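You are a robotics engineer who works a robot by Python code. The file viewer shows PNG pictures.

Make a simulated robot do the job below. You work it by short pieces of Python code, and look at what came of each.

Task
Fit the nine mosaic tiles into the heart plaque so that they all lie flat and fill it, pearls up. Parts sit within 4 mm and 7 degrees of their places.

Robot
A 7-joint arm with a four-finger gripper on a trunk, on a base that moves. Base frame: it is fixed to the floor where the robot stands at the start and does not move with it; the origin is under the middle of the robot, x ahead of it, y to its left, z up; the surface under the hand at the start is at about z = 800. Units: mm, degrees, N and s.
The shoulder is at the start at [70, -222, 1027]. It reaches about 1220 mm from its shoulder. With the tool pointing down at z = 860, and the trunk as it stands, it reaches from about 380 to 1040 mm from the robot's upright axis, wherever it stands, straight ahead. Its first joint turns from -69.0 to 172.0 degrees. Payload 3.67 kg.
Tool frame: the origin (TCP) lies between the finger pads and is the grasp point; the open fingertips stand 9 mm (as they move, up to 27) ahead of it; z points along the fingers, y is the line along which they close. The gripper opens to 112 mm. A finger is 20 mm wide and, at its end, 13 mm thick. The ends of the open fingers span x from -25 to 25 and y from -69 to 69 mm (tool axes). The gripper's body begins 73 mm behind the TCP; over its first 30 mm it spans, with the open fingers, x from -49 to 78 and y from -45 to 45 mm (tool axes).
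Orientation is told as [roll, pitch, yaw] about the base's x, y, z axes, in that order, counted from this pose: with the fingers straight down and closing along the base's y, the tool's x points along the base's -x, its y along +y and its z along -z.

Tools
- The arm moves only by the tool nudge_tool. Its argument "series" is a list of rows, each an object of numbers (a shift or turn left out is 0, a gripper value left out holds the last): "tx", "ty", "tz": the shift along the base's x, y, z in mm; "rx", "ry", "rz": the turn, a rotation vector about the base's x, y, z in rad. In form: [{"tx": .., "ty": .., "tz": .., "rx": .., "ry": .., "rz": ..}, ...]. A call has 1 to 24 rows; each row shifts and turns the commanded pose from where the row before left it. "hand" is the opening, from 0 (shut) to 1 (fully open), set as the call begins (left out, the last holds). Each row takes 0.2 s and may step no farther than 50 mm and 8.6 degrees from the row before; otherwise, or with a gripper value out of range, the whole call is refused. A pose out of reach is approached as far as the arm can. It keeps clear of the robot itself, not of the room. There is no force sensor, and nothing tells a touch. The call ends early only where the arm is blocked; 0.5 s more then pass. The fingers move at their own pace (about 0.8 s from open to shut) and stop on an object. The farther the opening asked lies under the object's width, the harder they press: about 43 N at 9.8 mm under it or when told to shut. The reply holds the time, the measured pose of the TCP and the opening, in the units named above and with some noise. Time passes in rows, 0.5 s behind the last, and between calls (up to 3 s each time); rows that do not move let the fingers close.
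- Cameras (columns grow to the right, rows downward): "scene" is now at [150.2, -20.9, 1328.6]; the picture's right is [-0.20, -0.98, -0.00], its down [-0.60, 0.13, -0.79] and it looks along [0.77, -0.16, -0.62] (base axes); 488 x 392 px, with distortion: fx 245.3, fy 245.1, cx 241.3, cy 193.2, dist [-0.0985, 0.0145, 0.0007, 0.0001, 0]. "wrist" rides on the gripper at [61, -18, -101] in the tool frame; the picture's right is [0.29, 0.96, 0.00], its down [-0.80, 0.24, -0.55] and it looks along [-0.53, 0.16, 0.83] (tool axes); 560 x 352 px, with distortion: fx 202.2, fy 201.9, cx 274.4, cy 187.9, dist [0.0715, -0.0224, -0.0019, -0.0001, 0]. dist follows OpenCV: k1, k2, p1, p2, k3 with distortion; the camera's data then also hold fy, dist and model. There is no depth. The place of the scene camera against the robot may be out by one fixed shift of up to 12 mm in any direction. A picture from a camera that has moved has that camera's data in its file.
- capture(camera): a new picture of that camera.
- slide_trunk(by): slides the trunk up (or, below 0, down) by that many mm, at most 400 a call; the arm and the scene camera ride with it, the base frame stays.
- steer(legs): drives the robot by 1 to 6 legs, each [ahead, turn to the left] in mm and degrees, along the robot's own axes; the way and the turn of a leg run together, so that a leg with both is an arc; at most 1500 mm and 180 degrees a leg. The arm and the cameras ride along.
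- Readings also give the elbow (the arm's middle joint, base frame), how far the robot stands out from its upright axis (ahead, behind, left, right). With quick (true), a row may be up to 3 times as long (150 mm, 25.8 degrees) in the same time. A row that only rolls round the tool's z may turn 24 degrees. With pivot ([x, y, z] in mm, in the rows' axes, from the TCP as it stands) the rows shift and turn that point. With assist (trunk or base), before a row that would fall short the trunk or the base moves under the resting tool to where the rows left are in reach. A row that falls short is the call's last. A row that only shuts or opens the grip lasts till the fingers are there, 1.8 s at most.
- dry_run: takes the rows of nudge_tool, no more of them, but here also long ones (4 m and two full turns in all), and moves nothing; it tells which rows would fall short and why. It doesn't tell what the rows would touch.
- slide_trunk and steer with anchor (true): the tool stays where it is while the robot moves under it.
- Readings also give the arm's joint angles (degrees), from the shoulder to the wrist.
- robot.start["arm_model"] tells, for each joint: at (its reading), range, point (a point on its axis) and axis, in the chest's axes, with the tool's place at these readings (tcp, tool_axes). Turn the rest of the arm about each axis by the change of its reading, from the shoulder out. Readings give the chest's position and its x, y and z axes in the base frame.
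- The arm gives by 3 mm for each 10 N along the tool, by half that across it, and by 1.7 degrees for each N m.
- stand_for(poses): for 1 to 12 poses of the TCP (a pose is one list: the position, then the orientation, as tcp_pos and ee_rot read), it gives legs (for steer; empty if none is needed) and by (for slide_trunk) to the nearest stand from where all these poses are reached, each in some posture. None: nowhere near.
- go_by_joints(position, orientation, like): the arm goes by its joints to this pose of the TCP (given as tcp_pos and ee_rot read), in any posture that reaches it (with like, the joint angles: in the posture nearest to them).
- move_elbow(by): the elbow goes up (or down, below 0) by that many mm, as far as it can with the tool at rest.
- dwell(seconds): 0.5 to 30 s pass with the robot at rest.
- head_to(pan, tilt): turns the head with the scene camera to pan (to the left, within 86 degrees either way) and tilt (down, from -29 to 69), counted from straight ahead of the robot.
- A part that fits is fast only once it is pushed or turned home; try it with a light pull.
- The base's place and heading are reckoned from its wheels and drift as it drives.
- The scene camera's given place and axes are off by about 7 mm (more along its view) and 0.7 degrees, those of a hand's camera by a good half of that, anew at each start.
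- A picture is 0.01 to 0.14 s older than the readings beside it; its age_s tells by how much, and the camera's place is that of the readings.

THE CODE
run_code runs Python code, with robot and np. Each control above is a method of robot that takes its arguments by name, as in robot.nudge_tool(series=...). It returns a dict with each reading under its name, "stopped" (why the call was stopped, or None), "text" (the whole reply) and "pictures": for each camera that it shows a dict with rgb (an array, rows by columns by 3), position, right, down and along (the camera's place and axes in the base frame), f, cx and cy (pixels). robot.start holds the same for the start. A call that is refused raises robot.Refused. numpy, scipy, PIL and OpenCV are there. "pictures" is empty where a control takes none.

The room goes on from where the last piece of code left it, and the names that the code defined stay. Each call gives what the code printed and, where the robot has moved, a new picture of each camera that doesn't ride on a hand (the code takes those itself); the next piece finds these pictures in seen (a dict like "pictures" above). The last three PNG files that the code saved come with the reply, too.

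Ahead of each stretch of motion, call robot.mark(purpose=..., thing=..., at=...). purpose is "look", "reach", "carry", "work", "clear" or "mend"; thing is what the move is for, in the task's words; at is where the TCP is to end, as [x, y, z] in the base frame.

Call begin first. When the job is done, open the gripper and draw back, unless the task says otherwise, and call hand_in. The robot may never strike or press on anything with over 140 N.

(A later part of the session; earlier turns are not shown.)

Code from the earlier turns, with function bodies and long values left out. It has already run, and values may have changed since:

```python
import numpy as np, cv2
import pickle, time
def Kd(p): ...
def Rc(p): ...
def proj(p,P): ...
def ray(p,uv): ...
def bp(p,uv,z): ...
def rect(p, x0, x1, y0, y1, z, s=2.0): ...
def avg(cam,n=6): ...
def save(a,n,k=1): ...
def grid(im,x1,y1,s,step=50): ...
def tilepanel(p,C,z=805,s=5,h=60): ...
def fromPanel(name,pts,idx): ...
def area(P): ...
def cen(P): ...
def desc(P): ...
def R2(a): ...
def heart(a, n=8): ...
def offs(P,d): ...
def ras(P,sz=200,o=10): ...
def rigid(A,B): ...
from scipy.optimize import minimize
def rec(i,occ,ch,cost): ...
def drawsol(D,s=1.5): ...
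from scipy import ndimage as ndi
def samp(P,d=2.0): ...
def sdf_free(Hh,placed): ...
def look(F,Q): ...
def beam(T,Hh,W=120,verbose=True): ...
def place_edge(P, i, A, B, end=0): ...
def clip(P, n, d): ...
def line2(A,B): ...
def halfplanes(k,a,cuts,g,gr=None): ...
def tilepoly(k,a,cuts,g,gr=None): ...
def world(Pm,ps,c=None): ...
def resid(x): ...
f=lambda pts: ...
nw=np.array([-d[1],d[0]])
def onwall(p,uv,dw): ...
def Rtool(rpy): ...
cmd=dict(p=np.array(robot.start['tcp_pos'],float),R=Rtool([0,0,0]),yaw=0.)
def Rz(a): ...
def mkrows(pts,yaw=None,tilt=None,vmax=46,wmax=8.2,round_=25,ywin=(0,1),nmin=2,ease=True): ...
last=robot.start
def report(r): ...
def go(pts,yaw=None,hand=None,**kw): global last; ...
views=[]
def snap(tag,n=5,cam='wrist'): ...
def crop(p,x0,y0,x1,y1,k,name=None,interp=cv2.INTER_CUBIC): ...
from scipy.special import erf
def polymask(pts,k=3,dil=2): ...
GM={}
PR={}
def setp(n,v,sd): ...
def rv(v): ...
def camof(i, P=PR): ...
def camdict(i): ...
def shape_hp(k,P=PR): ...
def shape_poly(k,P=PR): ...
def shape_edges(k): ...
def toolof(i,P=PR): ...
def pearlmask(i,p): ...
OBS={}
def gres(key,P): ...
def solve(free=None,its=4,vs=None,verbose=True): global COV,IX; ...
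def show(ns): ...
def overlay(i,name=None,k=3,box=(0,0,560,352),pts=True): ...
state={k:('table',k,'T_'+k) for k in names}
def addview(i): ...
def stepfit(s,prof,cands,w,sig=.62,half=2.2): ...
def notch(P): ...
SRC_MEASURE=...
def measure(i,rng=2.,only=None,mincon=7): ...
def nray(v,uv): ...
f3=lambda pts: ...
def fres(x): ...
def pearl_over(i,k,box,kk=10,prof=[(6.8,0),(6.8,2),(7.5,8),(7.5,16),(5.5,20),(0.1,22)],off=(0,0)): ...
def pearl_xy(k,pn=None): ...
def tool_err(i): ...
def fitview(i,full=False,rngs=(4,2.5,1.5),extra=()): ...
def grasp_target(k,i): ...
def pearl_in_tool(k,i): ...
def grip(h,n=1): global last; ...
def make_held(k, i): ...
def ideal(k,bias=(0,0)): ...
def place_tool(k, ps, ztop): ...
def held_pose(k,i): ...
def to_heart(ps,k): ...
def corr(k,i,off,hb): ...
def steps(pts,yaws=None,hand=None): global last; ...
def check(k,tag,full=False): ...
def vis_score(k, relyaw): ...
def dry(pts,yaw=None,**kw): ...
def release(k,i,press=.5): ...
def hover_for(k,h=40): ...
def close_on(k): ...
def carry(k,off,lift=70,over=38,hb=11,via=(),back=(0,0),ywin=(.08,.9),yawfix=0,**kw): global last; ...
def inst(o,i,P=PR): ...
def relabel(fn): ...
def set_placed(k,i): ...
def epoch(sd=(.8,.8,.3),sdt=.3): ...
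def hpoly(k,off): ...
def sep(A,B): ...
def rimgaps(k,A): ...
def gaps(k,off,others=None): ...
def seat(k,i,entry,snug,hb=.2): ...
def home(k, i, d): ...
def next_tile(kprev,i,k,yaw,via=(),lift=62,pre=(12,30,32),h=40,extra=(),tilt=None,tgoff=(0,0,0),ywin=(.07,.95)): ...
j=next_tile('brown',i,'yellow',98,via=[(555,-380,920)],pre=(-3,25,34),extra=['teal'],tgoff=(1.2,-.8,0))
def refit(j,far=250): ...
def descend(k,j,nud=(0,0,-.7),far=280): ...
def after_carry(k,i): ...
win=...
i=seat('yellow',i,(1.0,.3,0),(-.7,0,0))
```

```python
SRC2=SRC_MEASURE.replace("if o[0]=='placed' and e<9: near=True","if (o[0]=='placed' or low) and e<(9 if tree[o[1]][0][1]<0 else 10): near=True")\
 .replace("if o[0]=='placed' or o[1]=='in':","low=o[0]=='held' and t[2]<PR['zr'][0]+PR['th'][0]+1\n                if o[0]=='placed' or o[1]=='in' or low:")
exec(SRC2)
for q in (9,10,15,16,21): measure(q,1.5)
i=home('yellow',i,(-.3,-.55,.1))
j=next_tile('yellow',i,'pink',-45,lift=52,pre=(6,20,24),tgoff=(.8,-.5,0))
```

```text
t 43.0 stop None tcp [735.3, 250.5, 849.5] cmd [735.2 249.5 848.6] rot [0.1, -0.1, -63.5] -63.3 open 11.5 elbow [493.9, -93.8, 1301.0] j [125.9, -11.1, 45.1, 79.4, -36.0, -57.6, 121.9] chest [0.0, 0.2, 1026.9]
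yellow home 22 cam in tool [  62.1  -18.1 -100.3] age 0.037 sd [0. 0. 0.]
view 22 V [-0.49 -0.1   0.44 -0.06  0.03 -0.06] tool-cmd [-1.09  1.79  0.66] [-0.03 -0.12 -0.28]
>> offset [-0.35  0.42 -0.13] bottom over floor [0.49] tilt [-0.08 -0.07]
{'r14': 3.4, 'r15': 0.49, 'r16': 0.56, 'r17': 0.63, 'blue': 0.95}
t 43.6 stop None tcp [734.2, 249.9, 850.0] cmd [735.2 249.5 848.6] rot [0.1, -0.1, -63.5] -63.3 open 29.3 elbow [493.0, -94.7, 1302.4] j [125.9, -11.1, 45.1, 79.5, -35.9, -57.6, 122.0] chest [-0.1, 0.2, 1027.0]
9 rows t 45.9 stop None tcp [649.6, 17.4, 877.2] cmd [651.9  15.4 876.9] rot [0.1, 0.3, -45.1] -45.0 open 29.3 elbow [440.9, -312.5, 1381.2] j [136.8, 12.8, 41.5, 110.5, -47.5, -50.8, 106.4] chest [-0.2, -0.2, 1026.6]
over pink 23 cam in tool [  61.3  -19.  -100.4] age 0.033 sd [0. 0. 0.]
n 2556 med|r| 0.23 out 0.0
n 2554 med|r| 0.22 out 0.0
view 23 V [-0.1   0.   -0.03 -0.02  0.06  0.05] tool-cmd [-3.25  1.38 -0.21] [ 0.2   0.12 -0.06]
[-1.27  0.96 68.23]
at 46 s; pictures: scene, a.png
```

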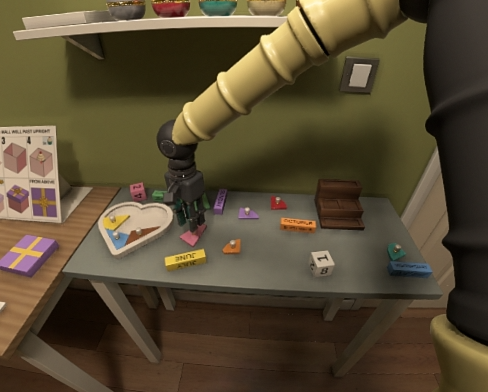

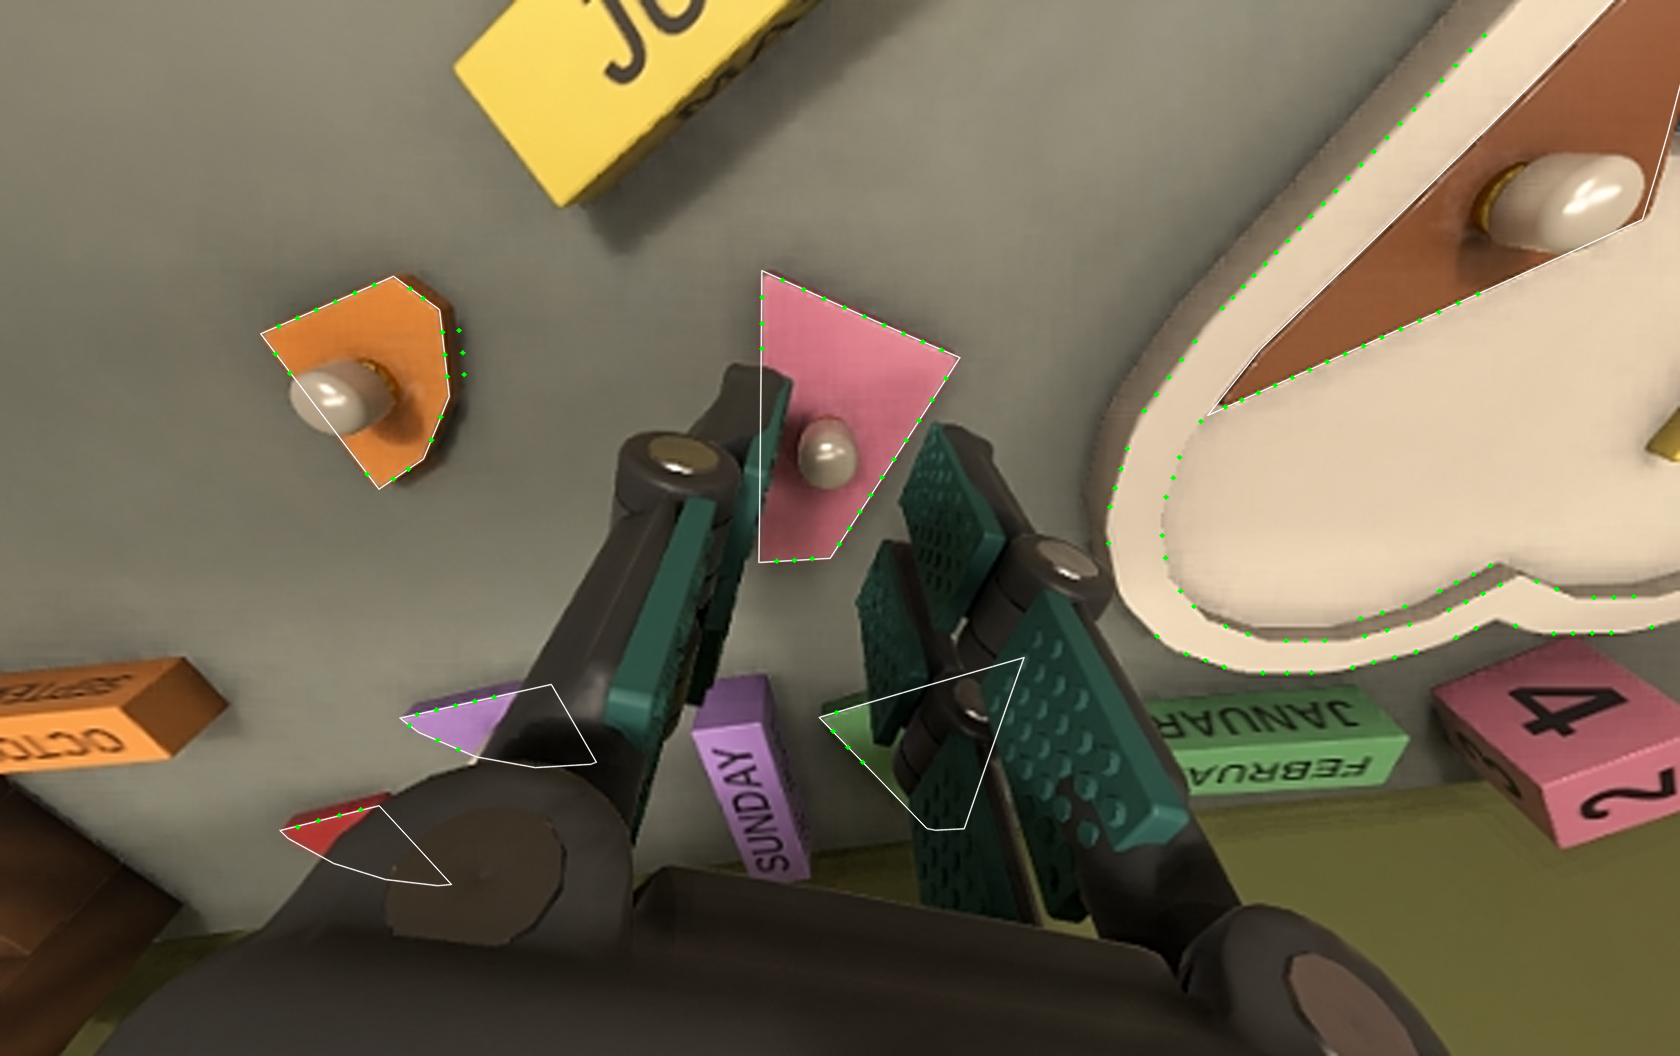

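```python
def there(k,i):
    key=(i,state[k]); n=int((np.abs(gres(key,PR))<2).sum()) if key in OBS else 0
    # colour of the tile beside the pearl
    R,t,_,_=inst(state[k],i); c=cen(shape_poly(k)); Rt,_=toolof(i); q=np.r_[c,0]@R.T+t+Rt[:,0]*12; u=np.round(proj(camdict(i),q)).astype(int)
    col=views[i]['rgb'][u[1]-1:u[1]+2,u[0]-1:u[0]+2].mean((0,1)); pt=pearl_in_tool(k,i); print('edges',n,'colour',col.round(),pt)
    return n>=7 and np.hypot(pt[0],pt[1])<2.5 and 25<pt[2]<31.5
i=descend('pink',j,(-.4,0,0),far=400)
for o in [(0,0,0),(1.5,1.5,0),(1.5,2.2,0),(2,2.5,0),(-.7,0,0)]: print(o,gaps('pink',o))
EP=np.array([-2.,1.3,.4])
if there('pink',i):
    i=close_on('pink')
    if 9<last['opening']<14:
        i=carry('pink',(1.,2.,0)[:2],lift=72)
        after_carry('pink',i)
```

```text
move [  1.1  -0.  -39.9]
t 46.8 stop None tcp [651.5, 16.3, 834.8] cmd [652.9  15.4 836.9] rot [0.0, 0.3, -45.1] -45.0 open 29.3 elbow [456.7, -300.5, 1367.2] j [134.3, 11.0, 39.6, 110.8, -49.4, -47.1, 107.7] chest [-0.1, -0.1, 1027.3]
at pink 24 cam in tool [  63.4  -18.1 -102.8] age 0.021 sd [0. 0. 0.]
n 2721 med|r| 0.23 out 0.001
n 2721 med|r| 0.23 out 0.001
view 24 V [-0.15 -0.46 -0.29  0.08  0.07  0.09] tool-cmd [-3.28  1.99 -0.55] [ 0.12  0.18 -0.07]
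[-0.76 -0.06 27.91]
(0, 0, 0) {'blue': 1.06, 'brown': 0.73, 'yellow': 1.27}
(1.5, 1.5, 0) {'blue': 3.13, 'brown': 0.52, 'yellow': 0.61}
(1.5, 2.2, 0) {'blue': 3.51, 'brown': 0.96, 'yellow': -0.02}
(2, 2.5, 0) {'blue': 4.09, 'brown': 0.76, 'yellow': -0.06}
(-0.7, 0, 0) {'blue': 0.47, 'brown': 1.28, 'yellow': 0.96}
edges 17 colour [150.  79.  88.] [-0.76 -0.06 27.91]
t 47.6 stop None tcp [651.4, 16.1, 834.7] cmd [652.9  15.4 836.9] rot [0.0, 0.3, -45.1] -45.0 open 12.0 elbow [456.7, -300.5, 1367.2] j [134.3, 11.1, 39.5, 110.8, -49.4, -47.1, 107.7] chest [-0.1, 0.0, 1027.3]
pink closed 25 cam in tool [  63.5  -18.  -102.8] age 0.024 sd [0. 0. 0.]
moved by [0.26 0.6  0.11] held [  2.31  -0.32 -27.83   0.04  -0.19 -37.79] pearl [0.51 0.69] n 17
to [717.5 205.7 860.4] -23.3
11 rows t 50.1 stop None tcp [717.2, 207.6, 861.0] cmd [717.5 205.7 860.4] rot [0.2, 0.0, -23.2] -23.2 open 12.0 elbow [510.4, -169.8, 1300.0] j [124.4, -2.5, 51.6, 86.9, -46.9, -59.8, 88.2] chest [-0.2, 0.3, 1026.9]
pink over place 26 cam in tool [  63.   -18.5 -101. ] age 0.036 sd [0. 0. 0.]
n 3048 med|r| 0.23 out 0.001
n 3051 med|r| 0.23 out 0.001
view 26 V [-0.83 -0.3  -0.25  0.04 -0.01  0.14] tool-cmd [-3.05  1.92  0.36] [ 0.16 -0.12  0.02]
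>> offset [-0.04  1.44  0.25] bottom over floor [10.94] tilt [ 0.11 -0.3 ]
{'blue': array([-0.88,  0.38, -0.35]), 'brown': array([-0.55, -0.52,  0.11]), 'yellow': array([-0.35,  0.43, -0.13])}
a [117.45] +- [0.17]
g [0.43] +- [0.03]
hp [618.88 221.72 -61.08] +- [0.35 0.32 0.08]
zr [821.31] +- [0.55]
wi [0.64] +- [0.09]
H_pink [ 2.350e+00 -3.300e-01 -2.783e+01  3.000e-02 -1.900e-01 -3.769e+01] +- [0.22 0.23 0.24 0.4  0.39 0.3 ]
{'blue': 1.82, 'brown': 1.52, 'yellow': -0.16}
at 50 s; pictures: scene, a.png, b.png
```

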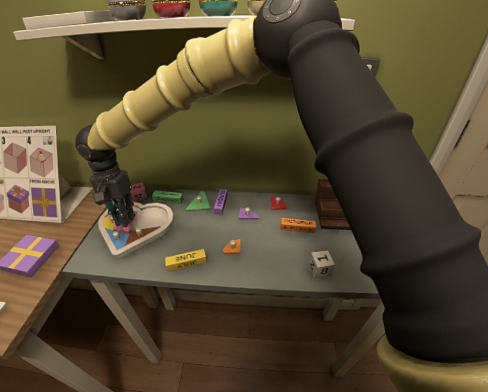

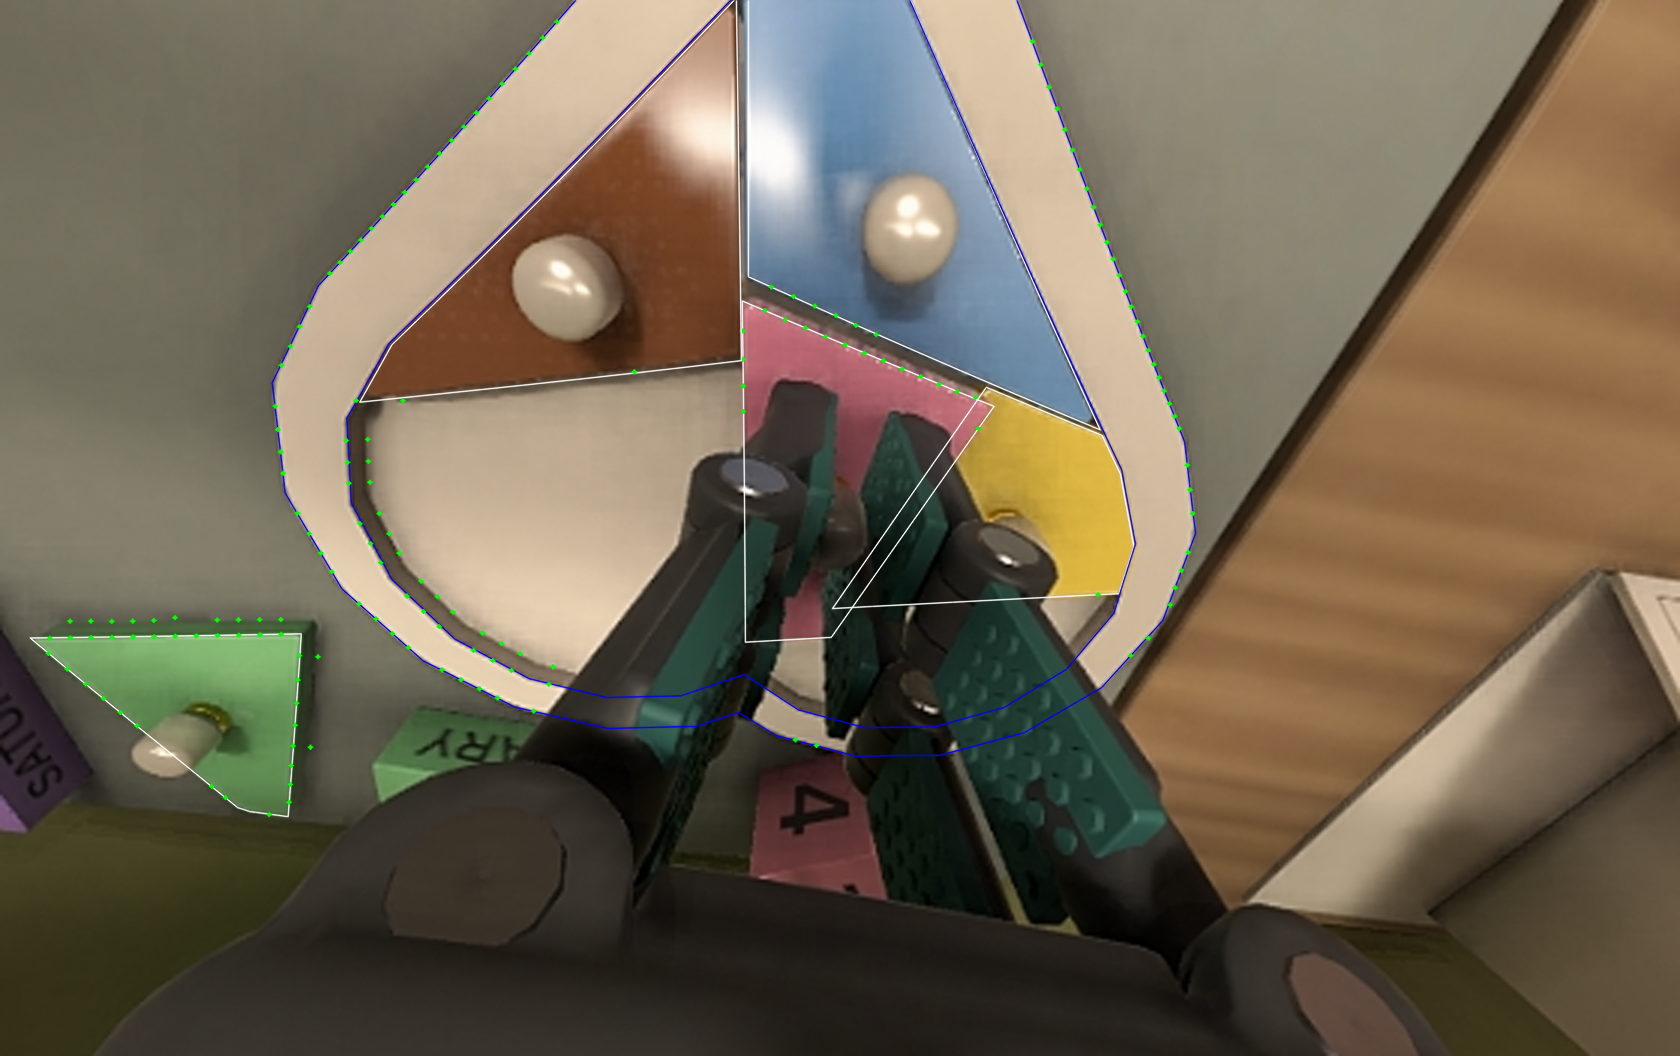

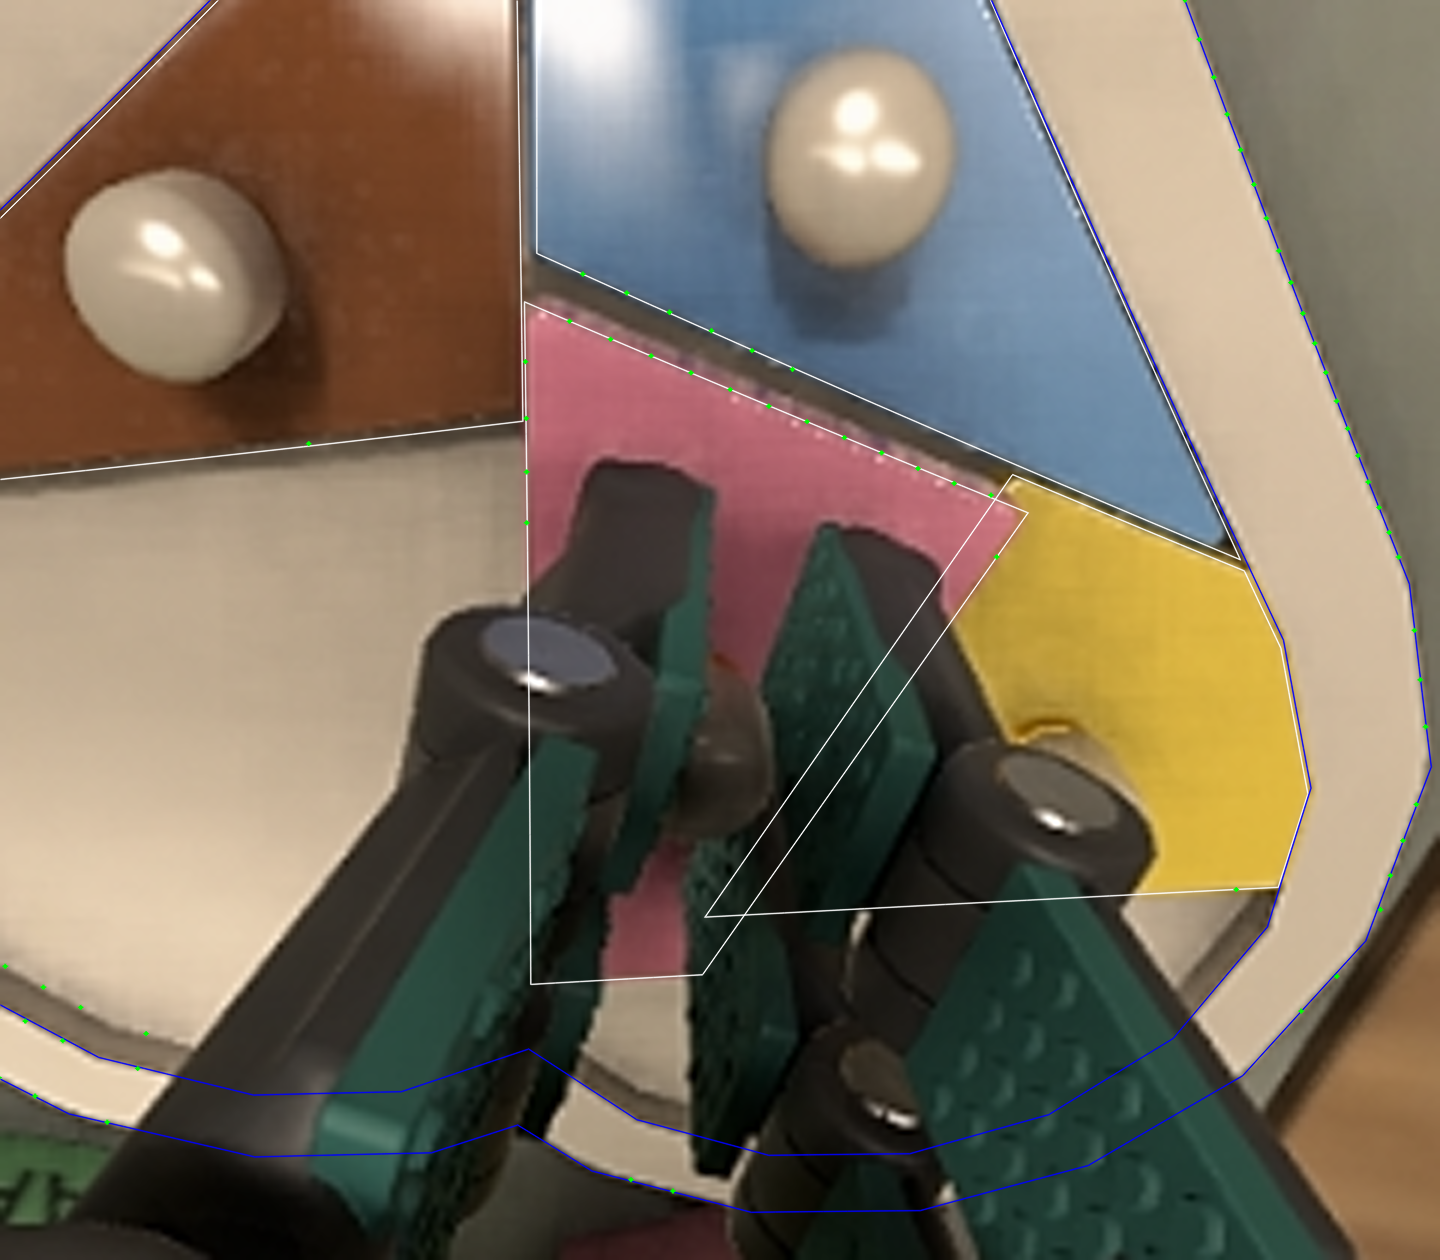

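```python
def prof_at(i,o,e,frac,half=3):
    p=camdict(i); R,t,h,_=inst(o,i)
    for e2,a,b,n in shape_edges(o[1]):
        if e2==e: break
    L=np.linalg.norm(b-a); X=np.c_[a+(b-a)*(frac+np.linspace(-half,half,13)/L)[:,None],np.zeros(13)]@R.T+t; U=proj(p,X)
    tg=U[-1]-U[0]; tg/=np.linalg.norm(tg); n2=np.array([tg[1],-tg[0]])
    if (proj(p,X[6]+np.r_[n,0]@R.T)-U[6])@n2<0: n2=-n2
    s=np.arange(-5,5.01,.5); G=U[:,None]+s[None,:,None]*n2
    pr=np.stack([ndi.map_coordinates(p['rgb'][...,c],[G[...,1],G[...,0]],order=1) for c in range(3)],-1).mean(0)
    Y=pr@[.299,.587,.114]; np.set_printoptions(linewidth=200,suppress=True)
    print(o[1],e,U[6].round(),'w',((proj(p,X[6]-h*R[:,2])-U[6])@n2).round(1)); print(' Y ',Y.round().astype(int)); print(' Cb',(pr[:,2]-Y).round().astype(int)); print(' Cr',(pr[:,0]-Y).round().astype(int))
for k in ['yellow','brown','blue']: print(k,[(e,round(np.linalg.norm(b-a))) for e,a,b,n in shape_edges(k)])
prof_at(i,state['yellow'],11,.85); prof_at(i,state['brown'],10,.5); prof_at(i,state['brown'],9,.4); prof_at(i,state['blue'],10,.5); prof_at(i,state['pink'],10,.25); prof_at(23,state['brown'],10,.4)
```

```text
yellow [(np.int64(6), 15), (np.int64(7), 23), (np.int64(8), 12), (np.int64(12), 31), (np.int64(13), 72), (np.int64(11), 79)]
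brown [(np.int64(0), 95), (np.int64(1), 17), (np.int64(10), 86), (np.int64(9), 57)]
blue [(np.int64(8), 103), (np.int64(9), 21), (np.int64(10), 40), (np.int64(11), 86)]
yellow 11 [358. 198.] w -5.2
 Y  [179 179 180 181 182 182 182 183 182 174 165 159 155 155 155 155 155 155 155 155 154]
 Cb [-115 -116 -116 -117 -117 -116 -114 -109 -101  -89  -75  -59  -45  -37  -30  -27  -26  -26  -26  -26  -26]
 Cr [40 40 40 40 40 40 40 38 36 33 29 25 21 18 16 16 15 15 15 15 15]
brown 10 [183. 127.] w -2.8
 Y  [ 74  75  75  76  75  73  70  71  74  78  84  87  89  94 102 114 127 139 147 151 152]
 Cb [-39 -39 -38 -38 -36 -34 -31 -27 -24 -21 -19 -19 -19 -20 -21 -22 -23 -24 -25 -26 -26]
 Cr [36 36 36 35 33 31 27 23 19 15 13 12 11 11 12 13 13 14 14 15 15]
brown 9 [246.  80.] w 1.3
 Y  [ 84  84  86  89  92  93  93  90  87  82  84 105 118 108 105 126 142 141 140 139 139]
 Cb [-37 -37 -36 -35 -35 -34 -33 -32 -30 -27 -22 -15  -7   3  11  17  22  24  25  26  26]
 Cr [ 36  36  35  35  34  33  32  31  29  25  21  14   7   0  -7 -11 -15 -16 -17 -18 -18]
blue 10 [249.  50.] w -1.3
 Y  [250 250 250 249 249 248 247 247 247 249 247 176 109 109 108  95  83 102 124 181 234]
 Cb [ -1  -1  -1  -1  -1  -1  -1   0   1   2   2   5   7   2  -4 -10 -16 -19 -21 -20 -20]
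 Cr [ 1  1  1  1  1  1  1  1  0 -1 -2 -3 -4  0  4  9 14 16 18 15 13]
pink 10 [247. 137.] w -1.3
 Y  [101 100 101 102 103 104 105 105 102 103 120 134 136 137 139 140 141 141 141 140 140]
 Cb [-13 -13 -13 -13 -13 -13 -14 -14 -16 -17 -19 -20 -22 -23 -23 -24 -24 -24 -24 -24 -24]
 Cr [45 47 47 48 48 48 47 45 42 37 31 26 21 17 16 14 14 14 14 14 14]
brown 10 [455. 114.] w -5.2
 Y  [101 101 101 101 101 101  99  96  96 112 150 185 198 197 195 195 195 196 197 198 198]
 Cb [-47 -47 -47 -47 -47 -47 -46 -44 -42 -39 -36 -34 -32 -30 -30 -30 -30 -30 -30 -31 -31]
 Cr [43 43 43 43 43 43 41 39 36 32 28 24 21 20 19 19 19 18 19 19 19]
at 50 s; pictures: none, as the robot has not moved
```

```python
def stepfit(s,prof,cands,w,sig=.58,half=2.2):
    Y=prof@[.299,.587,.114]; ch=[(Y[:,None],sig,1.6),(np.c_[prof[:,2]-Y,prof[:,0]-Y],1.25,.5)]
    d=cands[:,None]; Rr=0; S=np.arange(.25,1.16,.075)[:,None,None]
    for pr,sg,wt in ch:
        a=.5*(1+erf((s-d)/sg/2**.5))
        if w>0:
            b=.5*(1+erf((s-d-w)/sg/2**.5)); A=np.stack([(1-a)+S*(a-b),np.broadcast_to(b,(len(S),)+b.shape)],-1)
        else: A=np.stack([1-a,a],-1)[None]
        At=np.swapaxes(A,-1,-2); c=np.linalg.solve(At@A+1e-6*np.eye(2),At@pr); Rr=Rr+wt*((pr-A@c)**2).sum(-1)
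    E=Rr.sum(-1); js=E.argmin(0); e=E.min(0); j=int(e.argmin())
    if j==0 or j==len(cands)-1: return None
    dd=.5*(e[j-1]-e[j+1])/(e[j-1]-2*e[j]+e[j+1]+1e-9); x=cands[j]+dd*(cands[1]-cands[0])
    m=(s>x-half)&(s<x+w+half); tot=sum(wt*((pr[m]-pr[m].mean(0))**2).sum() for pr,sg,wt in ch); er=Rr[js[j],j][m].sum()
    return x,np.sqrt(1.5*max(tot-er,0)/m.sum()),er/tot
t=time.time()
for q in range(len(views)): measure(q,1.5)
solve(its=2); print(time.time()-t)
print({q:PR[o[2]].round(2) for q,o in state.items() if o[0]=='placed'}); show(['a','g','th','wi','H_pink']+[f'c{c}' for c in range(8)])
def best_off(k,wrot=0):
    def f_(o): 
        g=np.array(list(gaps_raw(k,o))); return np.log(np.exp(-g/.15).sum())*.15+.02*(o[0]**2+o[1]**2)+.15*o[2]**2
    r=minimize(f_,np.zeros(3),method='Nelder-Mead',options=dict(initial_simplex=np.vstack([np.zeros(3),np.eye(3)*.4]),xatol=.02,fatol=.002)); return r.x
def gaps_raw(k,off):
    A=hpoly(k,np.array(off,float)); g=list(rimgaps(k,A).values())
    for k2,o in state.items():
        if o[0]=='placed' and k2!=k: g.append(sep(A,hpoly(k2,PR[o[2]])))
    return g
b=best_off('pink'); print(b,gaps('pink',b)); off=to_heart(held_pose('pink',i)[0],'pink'); print(off)
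def align(k,i,off,hb=8.3):
    a,ya=corr(k,i,off,hb); steps([a+[0,0,.8],a],[ya]); i=check(k,k+' aligned'); print(gaps(k,to_heart(held_pose(k,i)[0],k))); return i
i=align('pink',i,b)
```

```text
n 3061 med|r| 0.25 out 0.001
17.377490282058716
{'blue': array([-0.9 ,  0.37, -0.37]), 'brown': array([-0.57, -0.56,  0.11]), 'yellow': array([-0.35,  0.42, -0.13])}
a [117.46] +- [0.16]
g [0.44] +- [0.03]
th [7.24] +- [0.04]
wi [0.64] +- [0.09]
H_pink [  2.34  -0.29 -27.78   0.06  -0.14 -37.74] +- [0.22 0.23 0.24 0.39 0.39 0.3 ]
c0 [-39.13   8.35] +- [0.05 0.06]
c1 [-118.18   13.96] +- [0.16 0.19]
c2 [-157.17  -65.18] +- [0.13 0.2 ]
c3 [-73.03   9.28] +- [0.24 0.33]
c4 [58.98 55.61] +- [0.19 0.21]
c5 [-21.68 -15.3 ] +- [0.35 0.47]
c6 [ 32.99 -25.68] +- [0.1  0.13]
c7 [-63.26 -36.22] +- [0.12 0.13]
[-0.19231329  0.19796205 -0.13684812] {'blue': 1.23, 'brown': 1.1, 'yellow': 1.12}
[-0.12161609  1.36643983  0.19240763]
t 50.9 stop None tcp [717.2, 205.8, 857.0] cmd [716.4 205.2 857.4] rot [0.1, 0.0, -23.7] -23.5 open 12.0 elbow [508.1, -169.5, 1299.9] j [124.3, -2.6, 51.3, 87.1, -46.9, -59.3, 88.7] chest [0.1, 0.2, 1026.9]
pink aligned 27 cam in tool [  63.1  -17.9 -100. ] age 0.039 sd [0. 0. 0.]
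view 27 V [-1.11 -0.7   0.64  0.02 -0.03  0.11] tool-cmd [-2.13  0.91 -0.73] [ 0.15 -0.08 -0.19]
>> offset [ 1.15  0.51 -0.33] bottom over floor [7.2] tilt [ 0.15 -0.23]
{'blue': 2.61, 'brown': 0.36, 'yellow': 1.31}
at 51 s; pictures: scene
```

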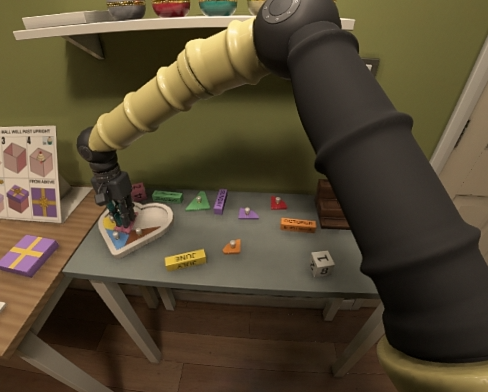

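```python
i=seat_i=None
i=len(views)-1
a,ya=corr('pink',i,(0,.3,-.1),6.6); b,yb=corr('pink',i,(-.6,.15,-.1),.1); print(gaps('pink',(-.6,.15,-.1)))
steps([a,a-[0,0,1.5],(a+b)/2-[0,0,.5],b],[ya])
i=check('pink','pink down'); print(gaps('pink',to_heart(held_pose('pink',i)[0],'pink')))
overlay(i,'a.png',6,(160,50,400,260)); crop(views[i],160,50,400,260,6,'b.png');
```

```text
{'blue': 0.84, 'brown': 1.37, 'yellow': 0.97}
t 52.0 stop None tcp [714.5, 207.4, 850.2] cmd [715.3 206.6 850.3] rot [0.2, 0.1, -23.3] -23.3 open 12.0 elbow [513.5, -162.4, 1297.1] j [124.0, -2.9, 51.1, 87.2, -47.0, -58.8, 88.4] chest [-0.3, 0.1, 1026.9]
pink down 28 cam in tool [  62.4  -17.2 -101.3] age 0.044 sd [0. 0. 0.]
view 28 V [-0.97 -0.93 -0.07  0.05  0.    0.09] tool-cmd [-2.57  1.19  0.14] [ 0.16 -0.06  0.07]
>> offset [-1.08 -0.1   0.16] bottom over floor [0.97] tilt [ 0.17 -0.22]
{'blue': 0.19, 'brown': 1.45, 'yellow': 0.82}
at 52 s; pictures: scene, a.png, b.png
```

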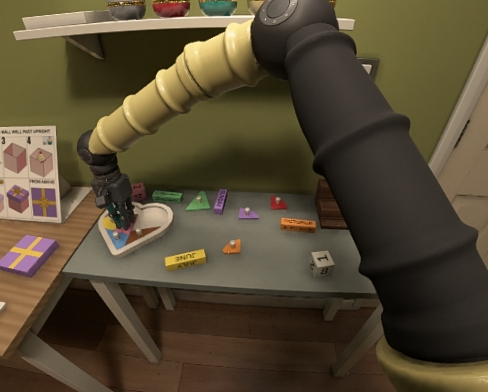

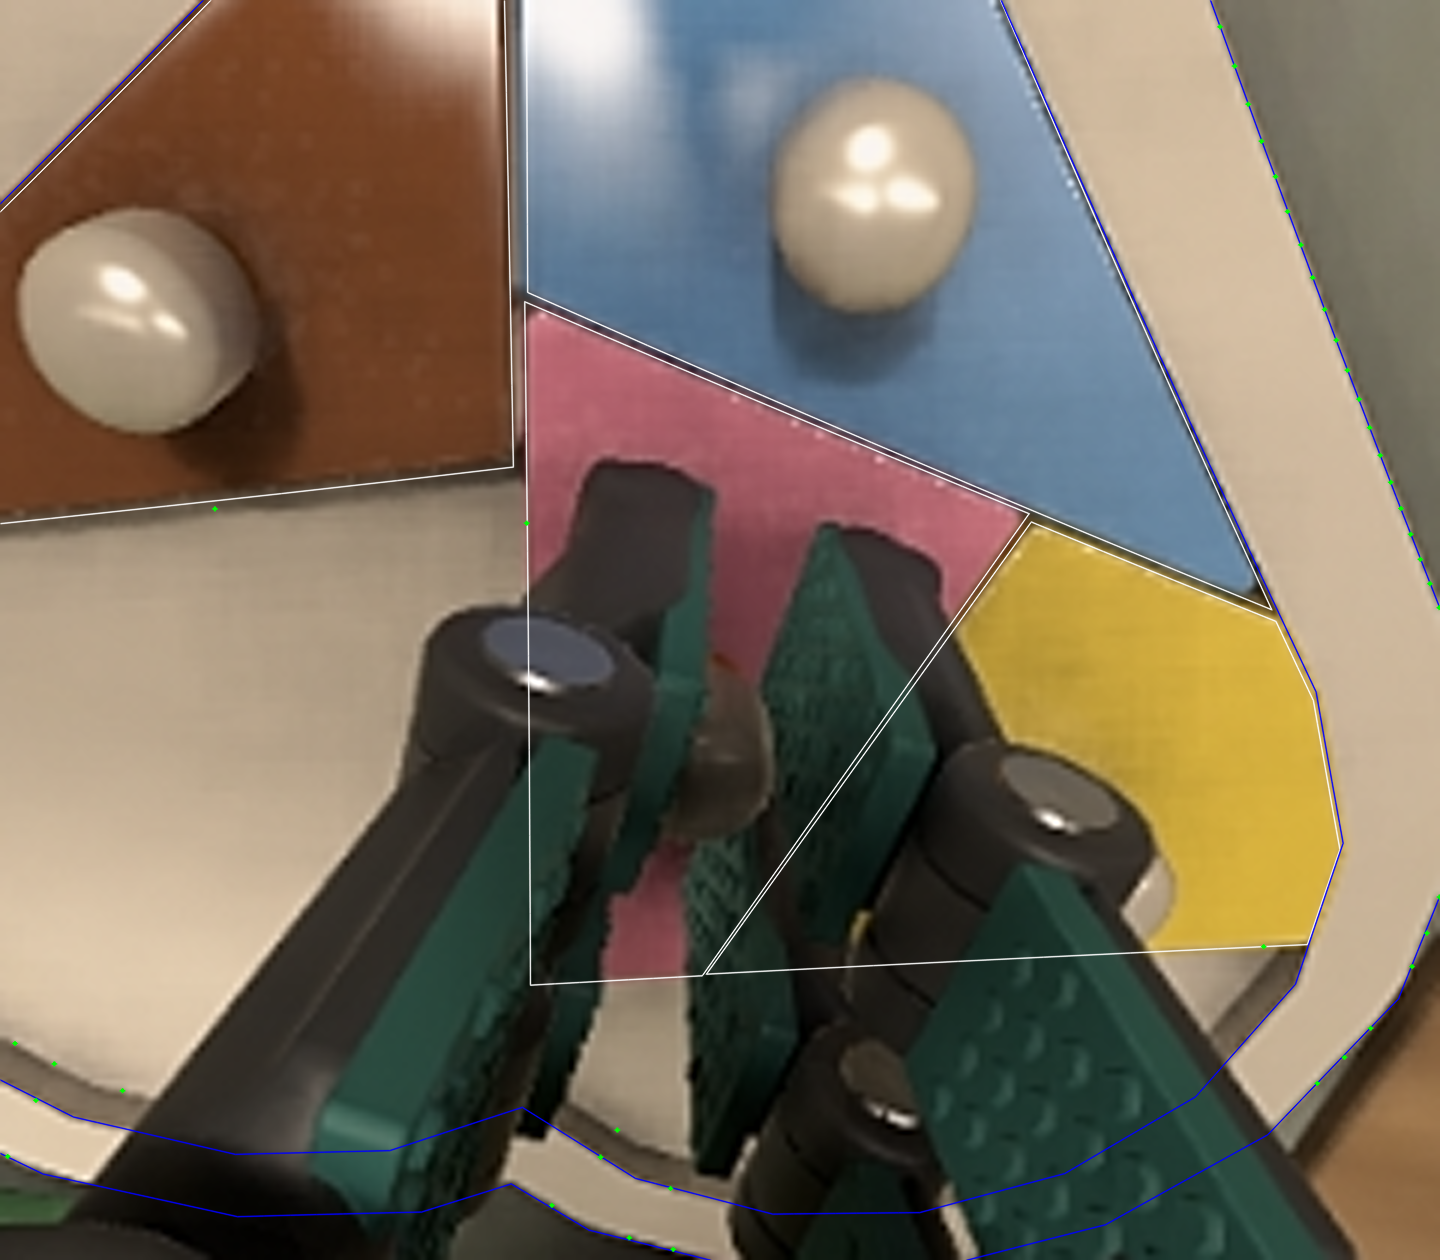

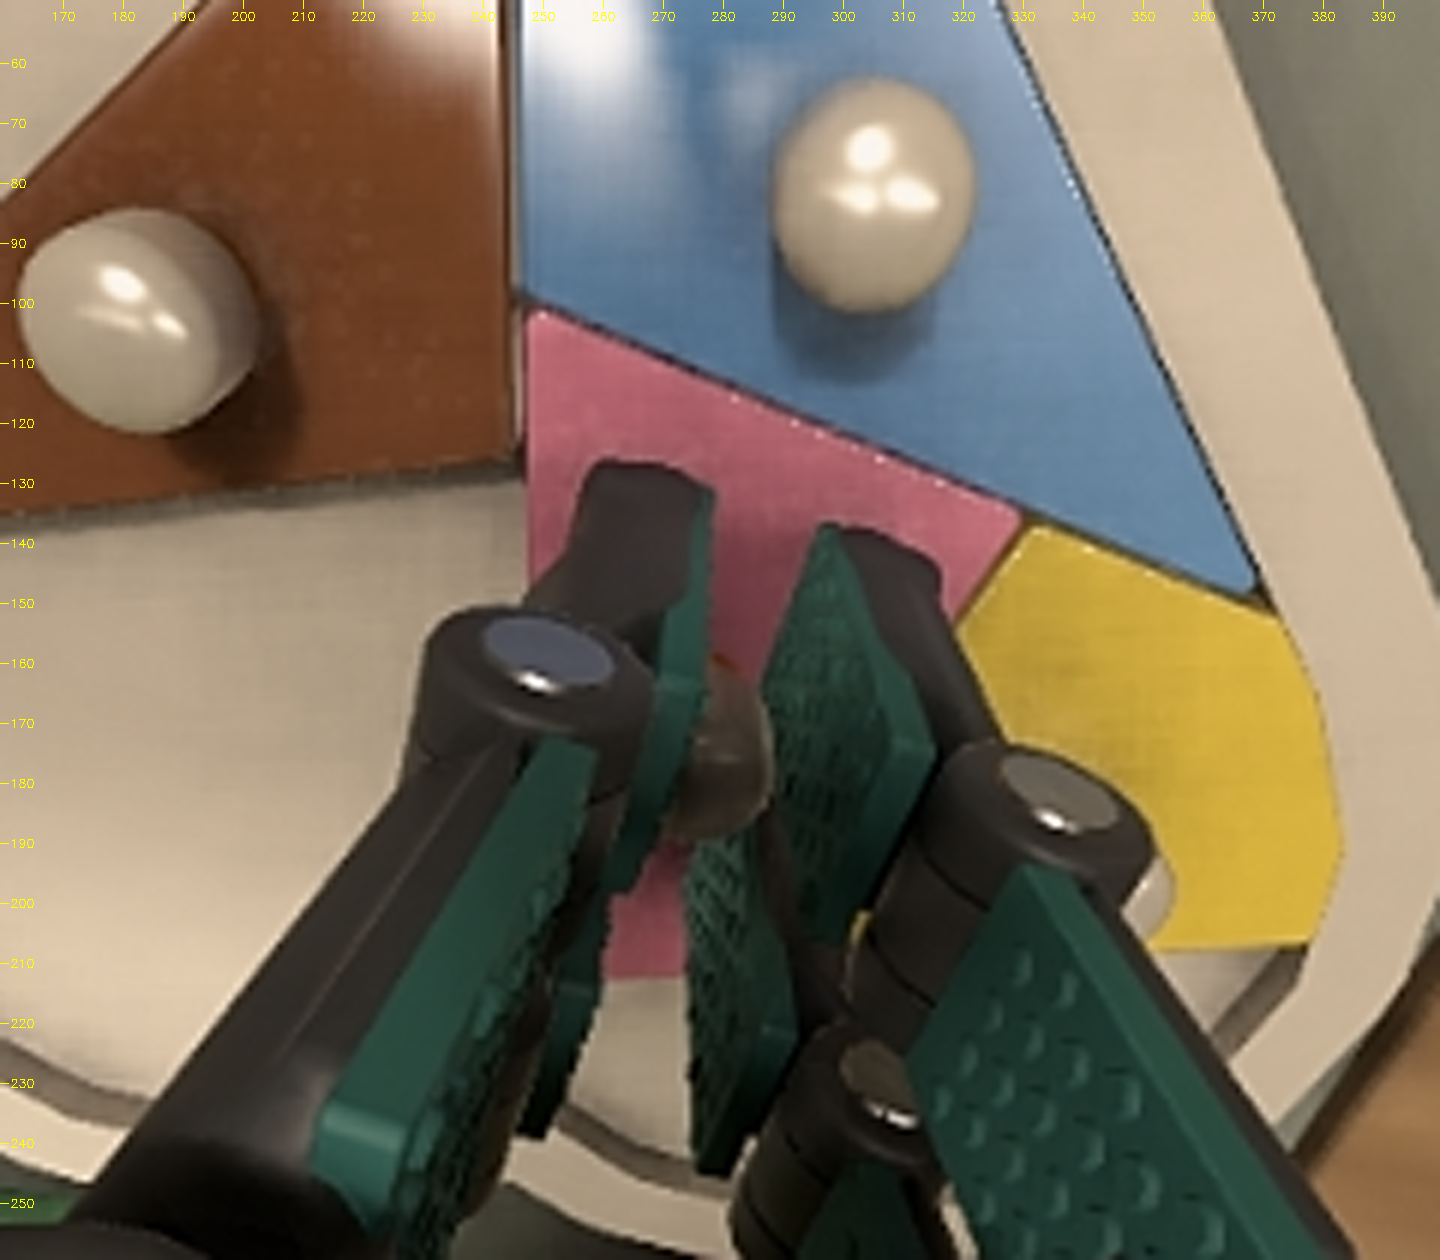

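```python
print('table back edge n',bp(camdict(23),f3([(850,852),(1400,792)]),PR['zt'][0])[:,:2]@nw, bp(camdict(4),f3([(1240,797),(1670,355)]),PR['zt'][0])[:,:2]@nw, 'green',pearl_xy('green')@nw,'red',pearl_xy('red')@nw)
def shelf_clear(r,nf=672):
    E=np.array(r['elbow']); Wp=np.array(r['tcp_pos'])+[0,0,222]; A=np.array([Wp[:2]@nw,Wp[2]]); B=np.array([E[:2]@nw,E[2]]); Q=A+(B-A)*np.linspace(0,1,50)[:,None]
    return (np.linalg.norm(Q-np.c_[np.maximum(Q[:,0],nf),np.full(50,1300)],axis=1)-np.linspace(48,62,50)).min().round()
j=next_tile('pink',i,'green',74.5,lift=48,pre=(-22,22,14),h=36,tgoff=(1.3,-.6,0),ywin=(.1,.85))
print('shelf clearance',shelf_clear(last))
```

```text
table back edge n [838.49557395 838.66385423] [834.05907693 833.9597895 ] green 762.7798175262061 red 772.1635628894938
t 52.6 stop None tcp [714.9, 207.4, 849.8] cmd [715.3 206.6 850.3] rot [0.1, 0.2, -23.3] -23.3 open 30.0 elbow [511.8, -165.2, 1295.1] j [123.9, -2.9, 51.1, 87.0, -46.9, -59.0, 88.3] chest [-0.1, 0.2, 1026.9]
16 rows t 56.3 stop None tcp [792.2, -9.8, 871.7] cmd [791.6 -10.8 872.5] rot [0.3, -0.2, 74.6] 74.5 open 30.0 elbow [524.9, -386.7, 1220.9] j [115.4, 22.1, 61.0, 90.4, -65.2, -72.5, -16.1] chest [-0.2, -0.2, 1027.0]
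over green 29 cam in tool [  59.7  -17.3 -100.9] age 0.046 sd [0. 0. 0.]
n 3401 med|r| 0.24 out 0.001
n 3401 med|r| 0.24 out 0.001
view 29 V [ 0.15 -1.29  0.66 -0.07 -0.02  0.03] tool-cmd [ 0.65  1.02 -0.35] [ 0.21  0.24 -0.02]
[ 0.51  2.87 63.92]
shelf clearance 39.0
at 56 s; pictures: scene, a.png
```

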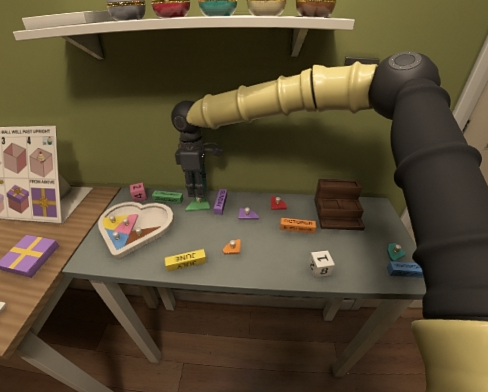

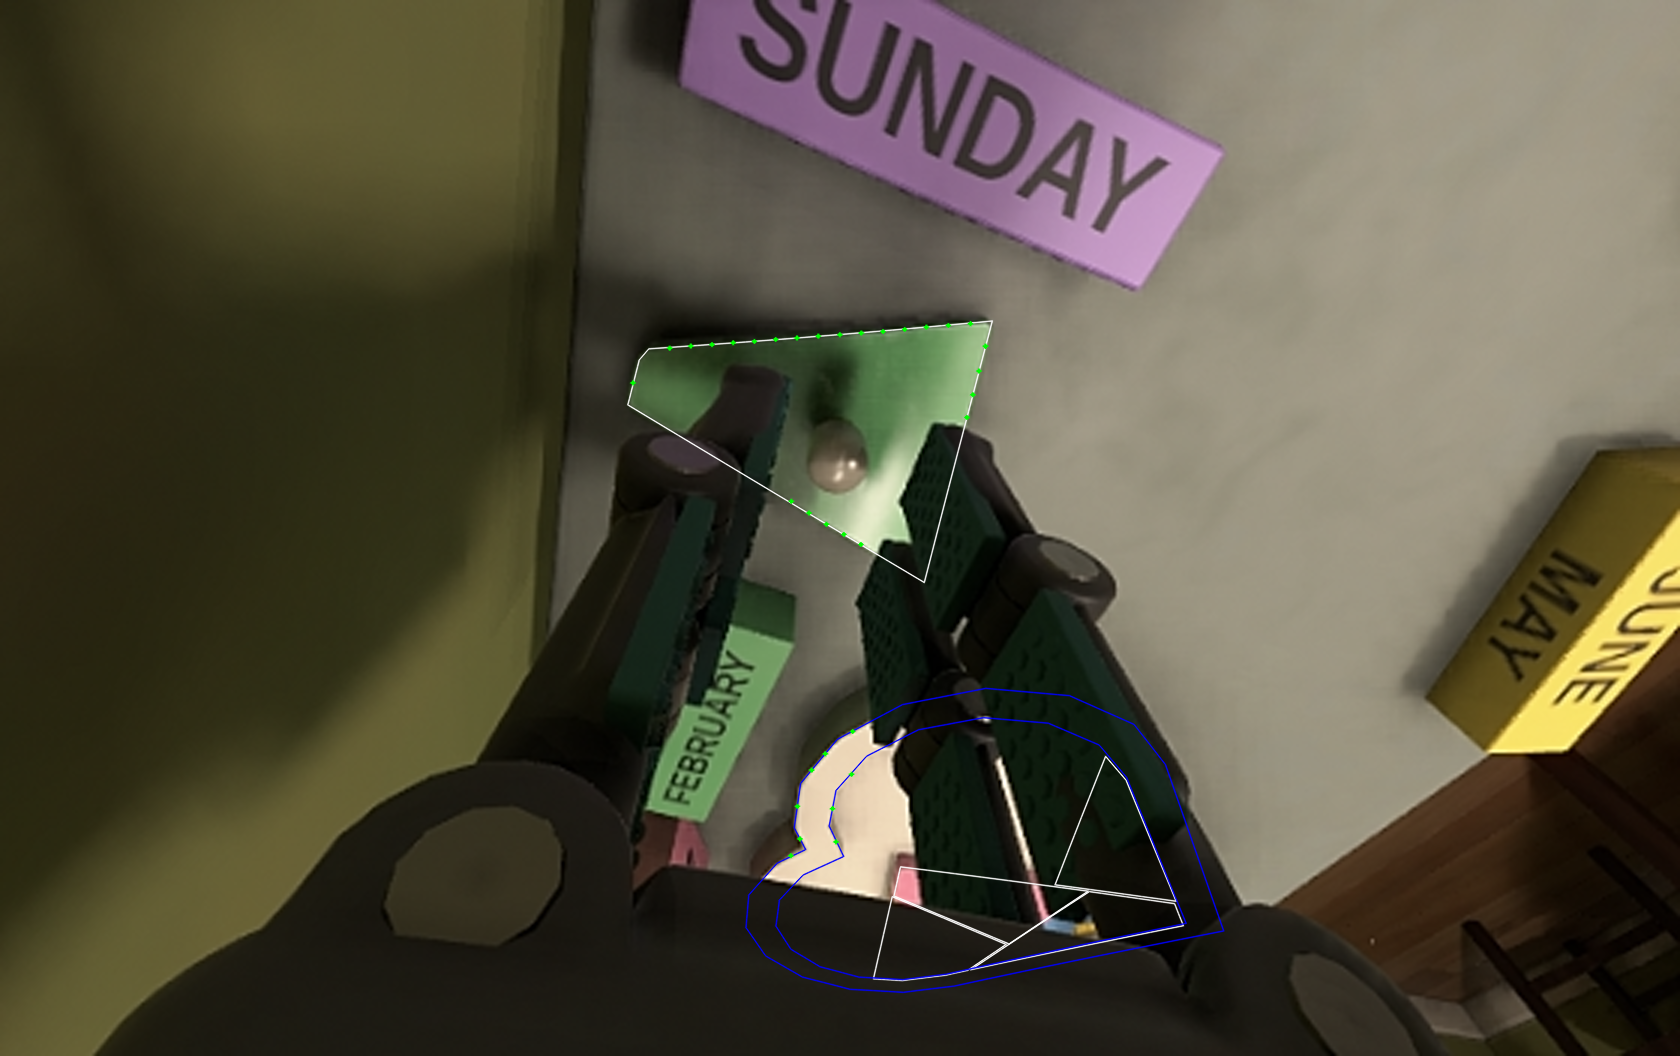

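```python
i=descend('green',j,(0,0,0),far=400)
for o in [(0,0,0),(1.5,2,0),(1.8,2.4,0),(-.8,-.4,0)]: print(o,gaps('green',o))
EP=np.array([-2.6,1.3,.2])
if there('green',i):
    i=close_on('green')
    if 9<last['opening']<14:
        i=carry('green',(1.5,2.),lift=58,via=[(752,60,897)],over=33,ywin=(.22,.9))
        after_carry('green',i)
```

```text
move [ -3.1   0.5 -35.6]
t 57.3 stop None tcp [787.4, -9.5, 835.3] cmd [788.5 -10.3 836.9] rot [0.3, -0.1, 74.6] 74.5 open 30.0 elbow [525.5, -389.0, 1207.5] j [113.4, 22.0, 60.1, 91.6, -67.3, -70.2, -14.7] chest [-0.2, 0.0, 1027.2]
at green 30 cam in tool [  60.4  -18.5 -102.7] age 0.051 sd [0. 0. 0.]
n 3427 med|r| 0.24 out 0.001
n 3427 med|r| 0.24 out 0.001
view 30 V [-0.84 -0.22 -0.53 -0.03  0.11 -0.03] tool-cmd [-1.02  0.83 -0.55] [0.09 0.23 0.  ]
[-0.69 -1.68 28.08]
(0, 0, 0) {'r1': 1.06, 'r2': 1.06, 'pink': 1.59, 'brown': 1.54}
(1.5, 2, 0) {'r1': 2.73, 'r2': 1.89, 'pink': 1.5, 'brown': 4.01}
(1.8, 2.4, 0) {'r1': 3.07, 'r2': 2.06, 'pink': 1.48, 'brown': 4.5}
(-0.8, -0.4, 0) {'r1': 0.83, 'r2': 1.17, 'pink': 1.22, 'brown': 0.81}
edges 20 colour [22. 32. 15.] [-0.69 -1.68 28.08]
t 58.0 stop None tcp [787.8, -9.1, 835.3] cmd [788.5 -10.3 836.9] rot [-0.2, 0.0, 74.5] 74.5 open 11.9 elbow [527.7, -388.0, 1209.7] j [113.5, 22.0, 60.0, 91.7, -67.5, -70.0, -14.4] chest [-0.1, 0.0, 1027.2]
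green closed 31 cam in tool [  59.6  -18.  -101.8] age 0.038 sd [0. 0. 0.]
moved by [-0.71  1.06  1.25] held [  3.62  -0.41 -27.65   0.2    0.05 -38.98] pearl [0.36 0.86] n 21
to [719.3 149.7 860.2] -22.1
18 rows t 61.9 stop None tcp [719.0, 150.5, 859.5] cmd [719.3 149.7 860.2] rot [0.1, -0.1, -22.0] -22.0 open 11.6 elbow [508.7, -219.4, 1307.5] j [125.3, 2.7, 50.4, 91.7, -49.1, -58.8, 86.1] chest [0.1, 1.2, 1026.8]
green over place 32 cam in tool [ 64.4 -17.  -99.8] age 0.022 sd [0. 0. 0.]
n 3578 med|r| 0.24 out 0.001
n 3577 med|r| 0.24 out 0.001
view 32 V [ 0.64 -0.77  1.06  0.01 -0.05  0.03] tool-cmd [-2.38  2.24 -0.77] [-0.06 -0.15  0.11]
>> offset [ 1.3   2.59 -0.39] bottom over floor [10.39] tilt [ 0.1  -0.04]
{'pink': array([-1.08, -0.1 ,  0.16]), 'blue': array([-0.9 ,  0.37, -0.37]), 'brown': array([-0.6 , -0.61,  0.06]), 'yellow': array([-0.31,  0.48, -0.12])}
a [117.55] +- [0.14]
g [0.45] +- [0.03]
hp [618.8  222.52 -61.13] +- [0.42 0.5  0.16]
zr [820.83] +- [0.35]
wi [0.62] +- [0.08]
H_green [  3.7   -0.67 -27.57   0.1    0.16 -39.64] +- [0.21 0.19 0.22 0.38 0.38 0.24]
{'r1': 3.23, 'r2': 2.43, 'pink': 0.72, 'brown': 4.26}
at 62 s; pictures: scene, a.png, b.png
```

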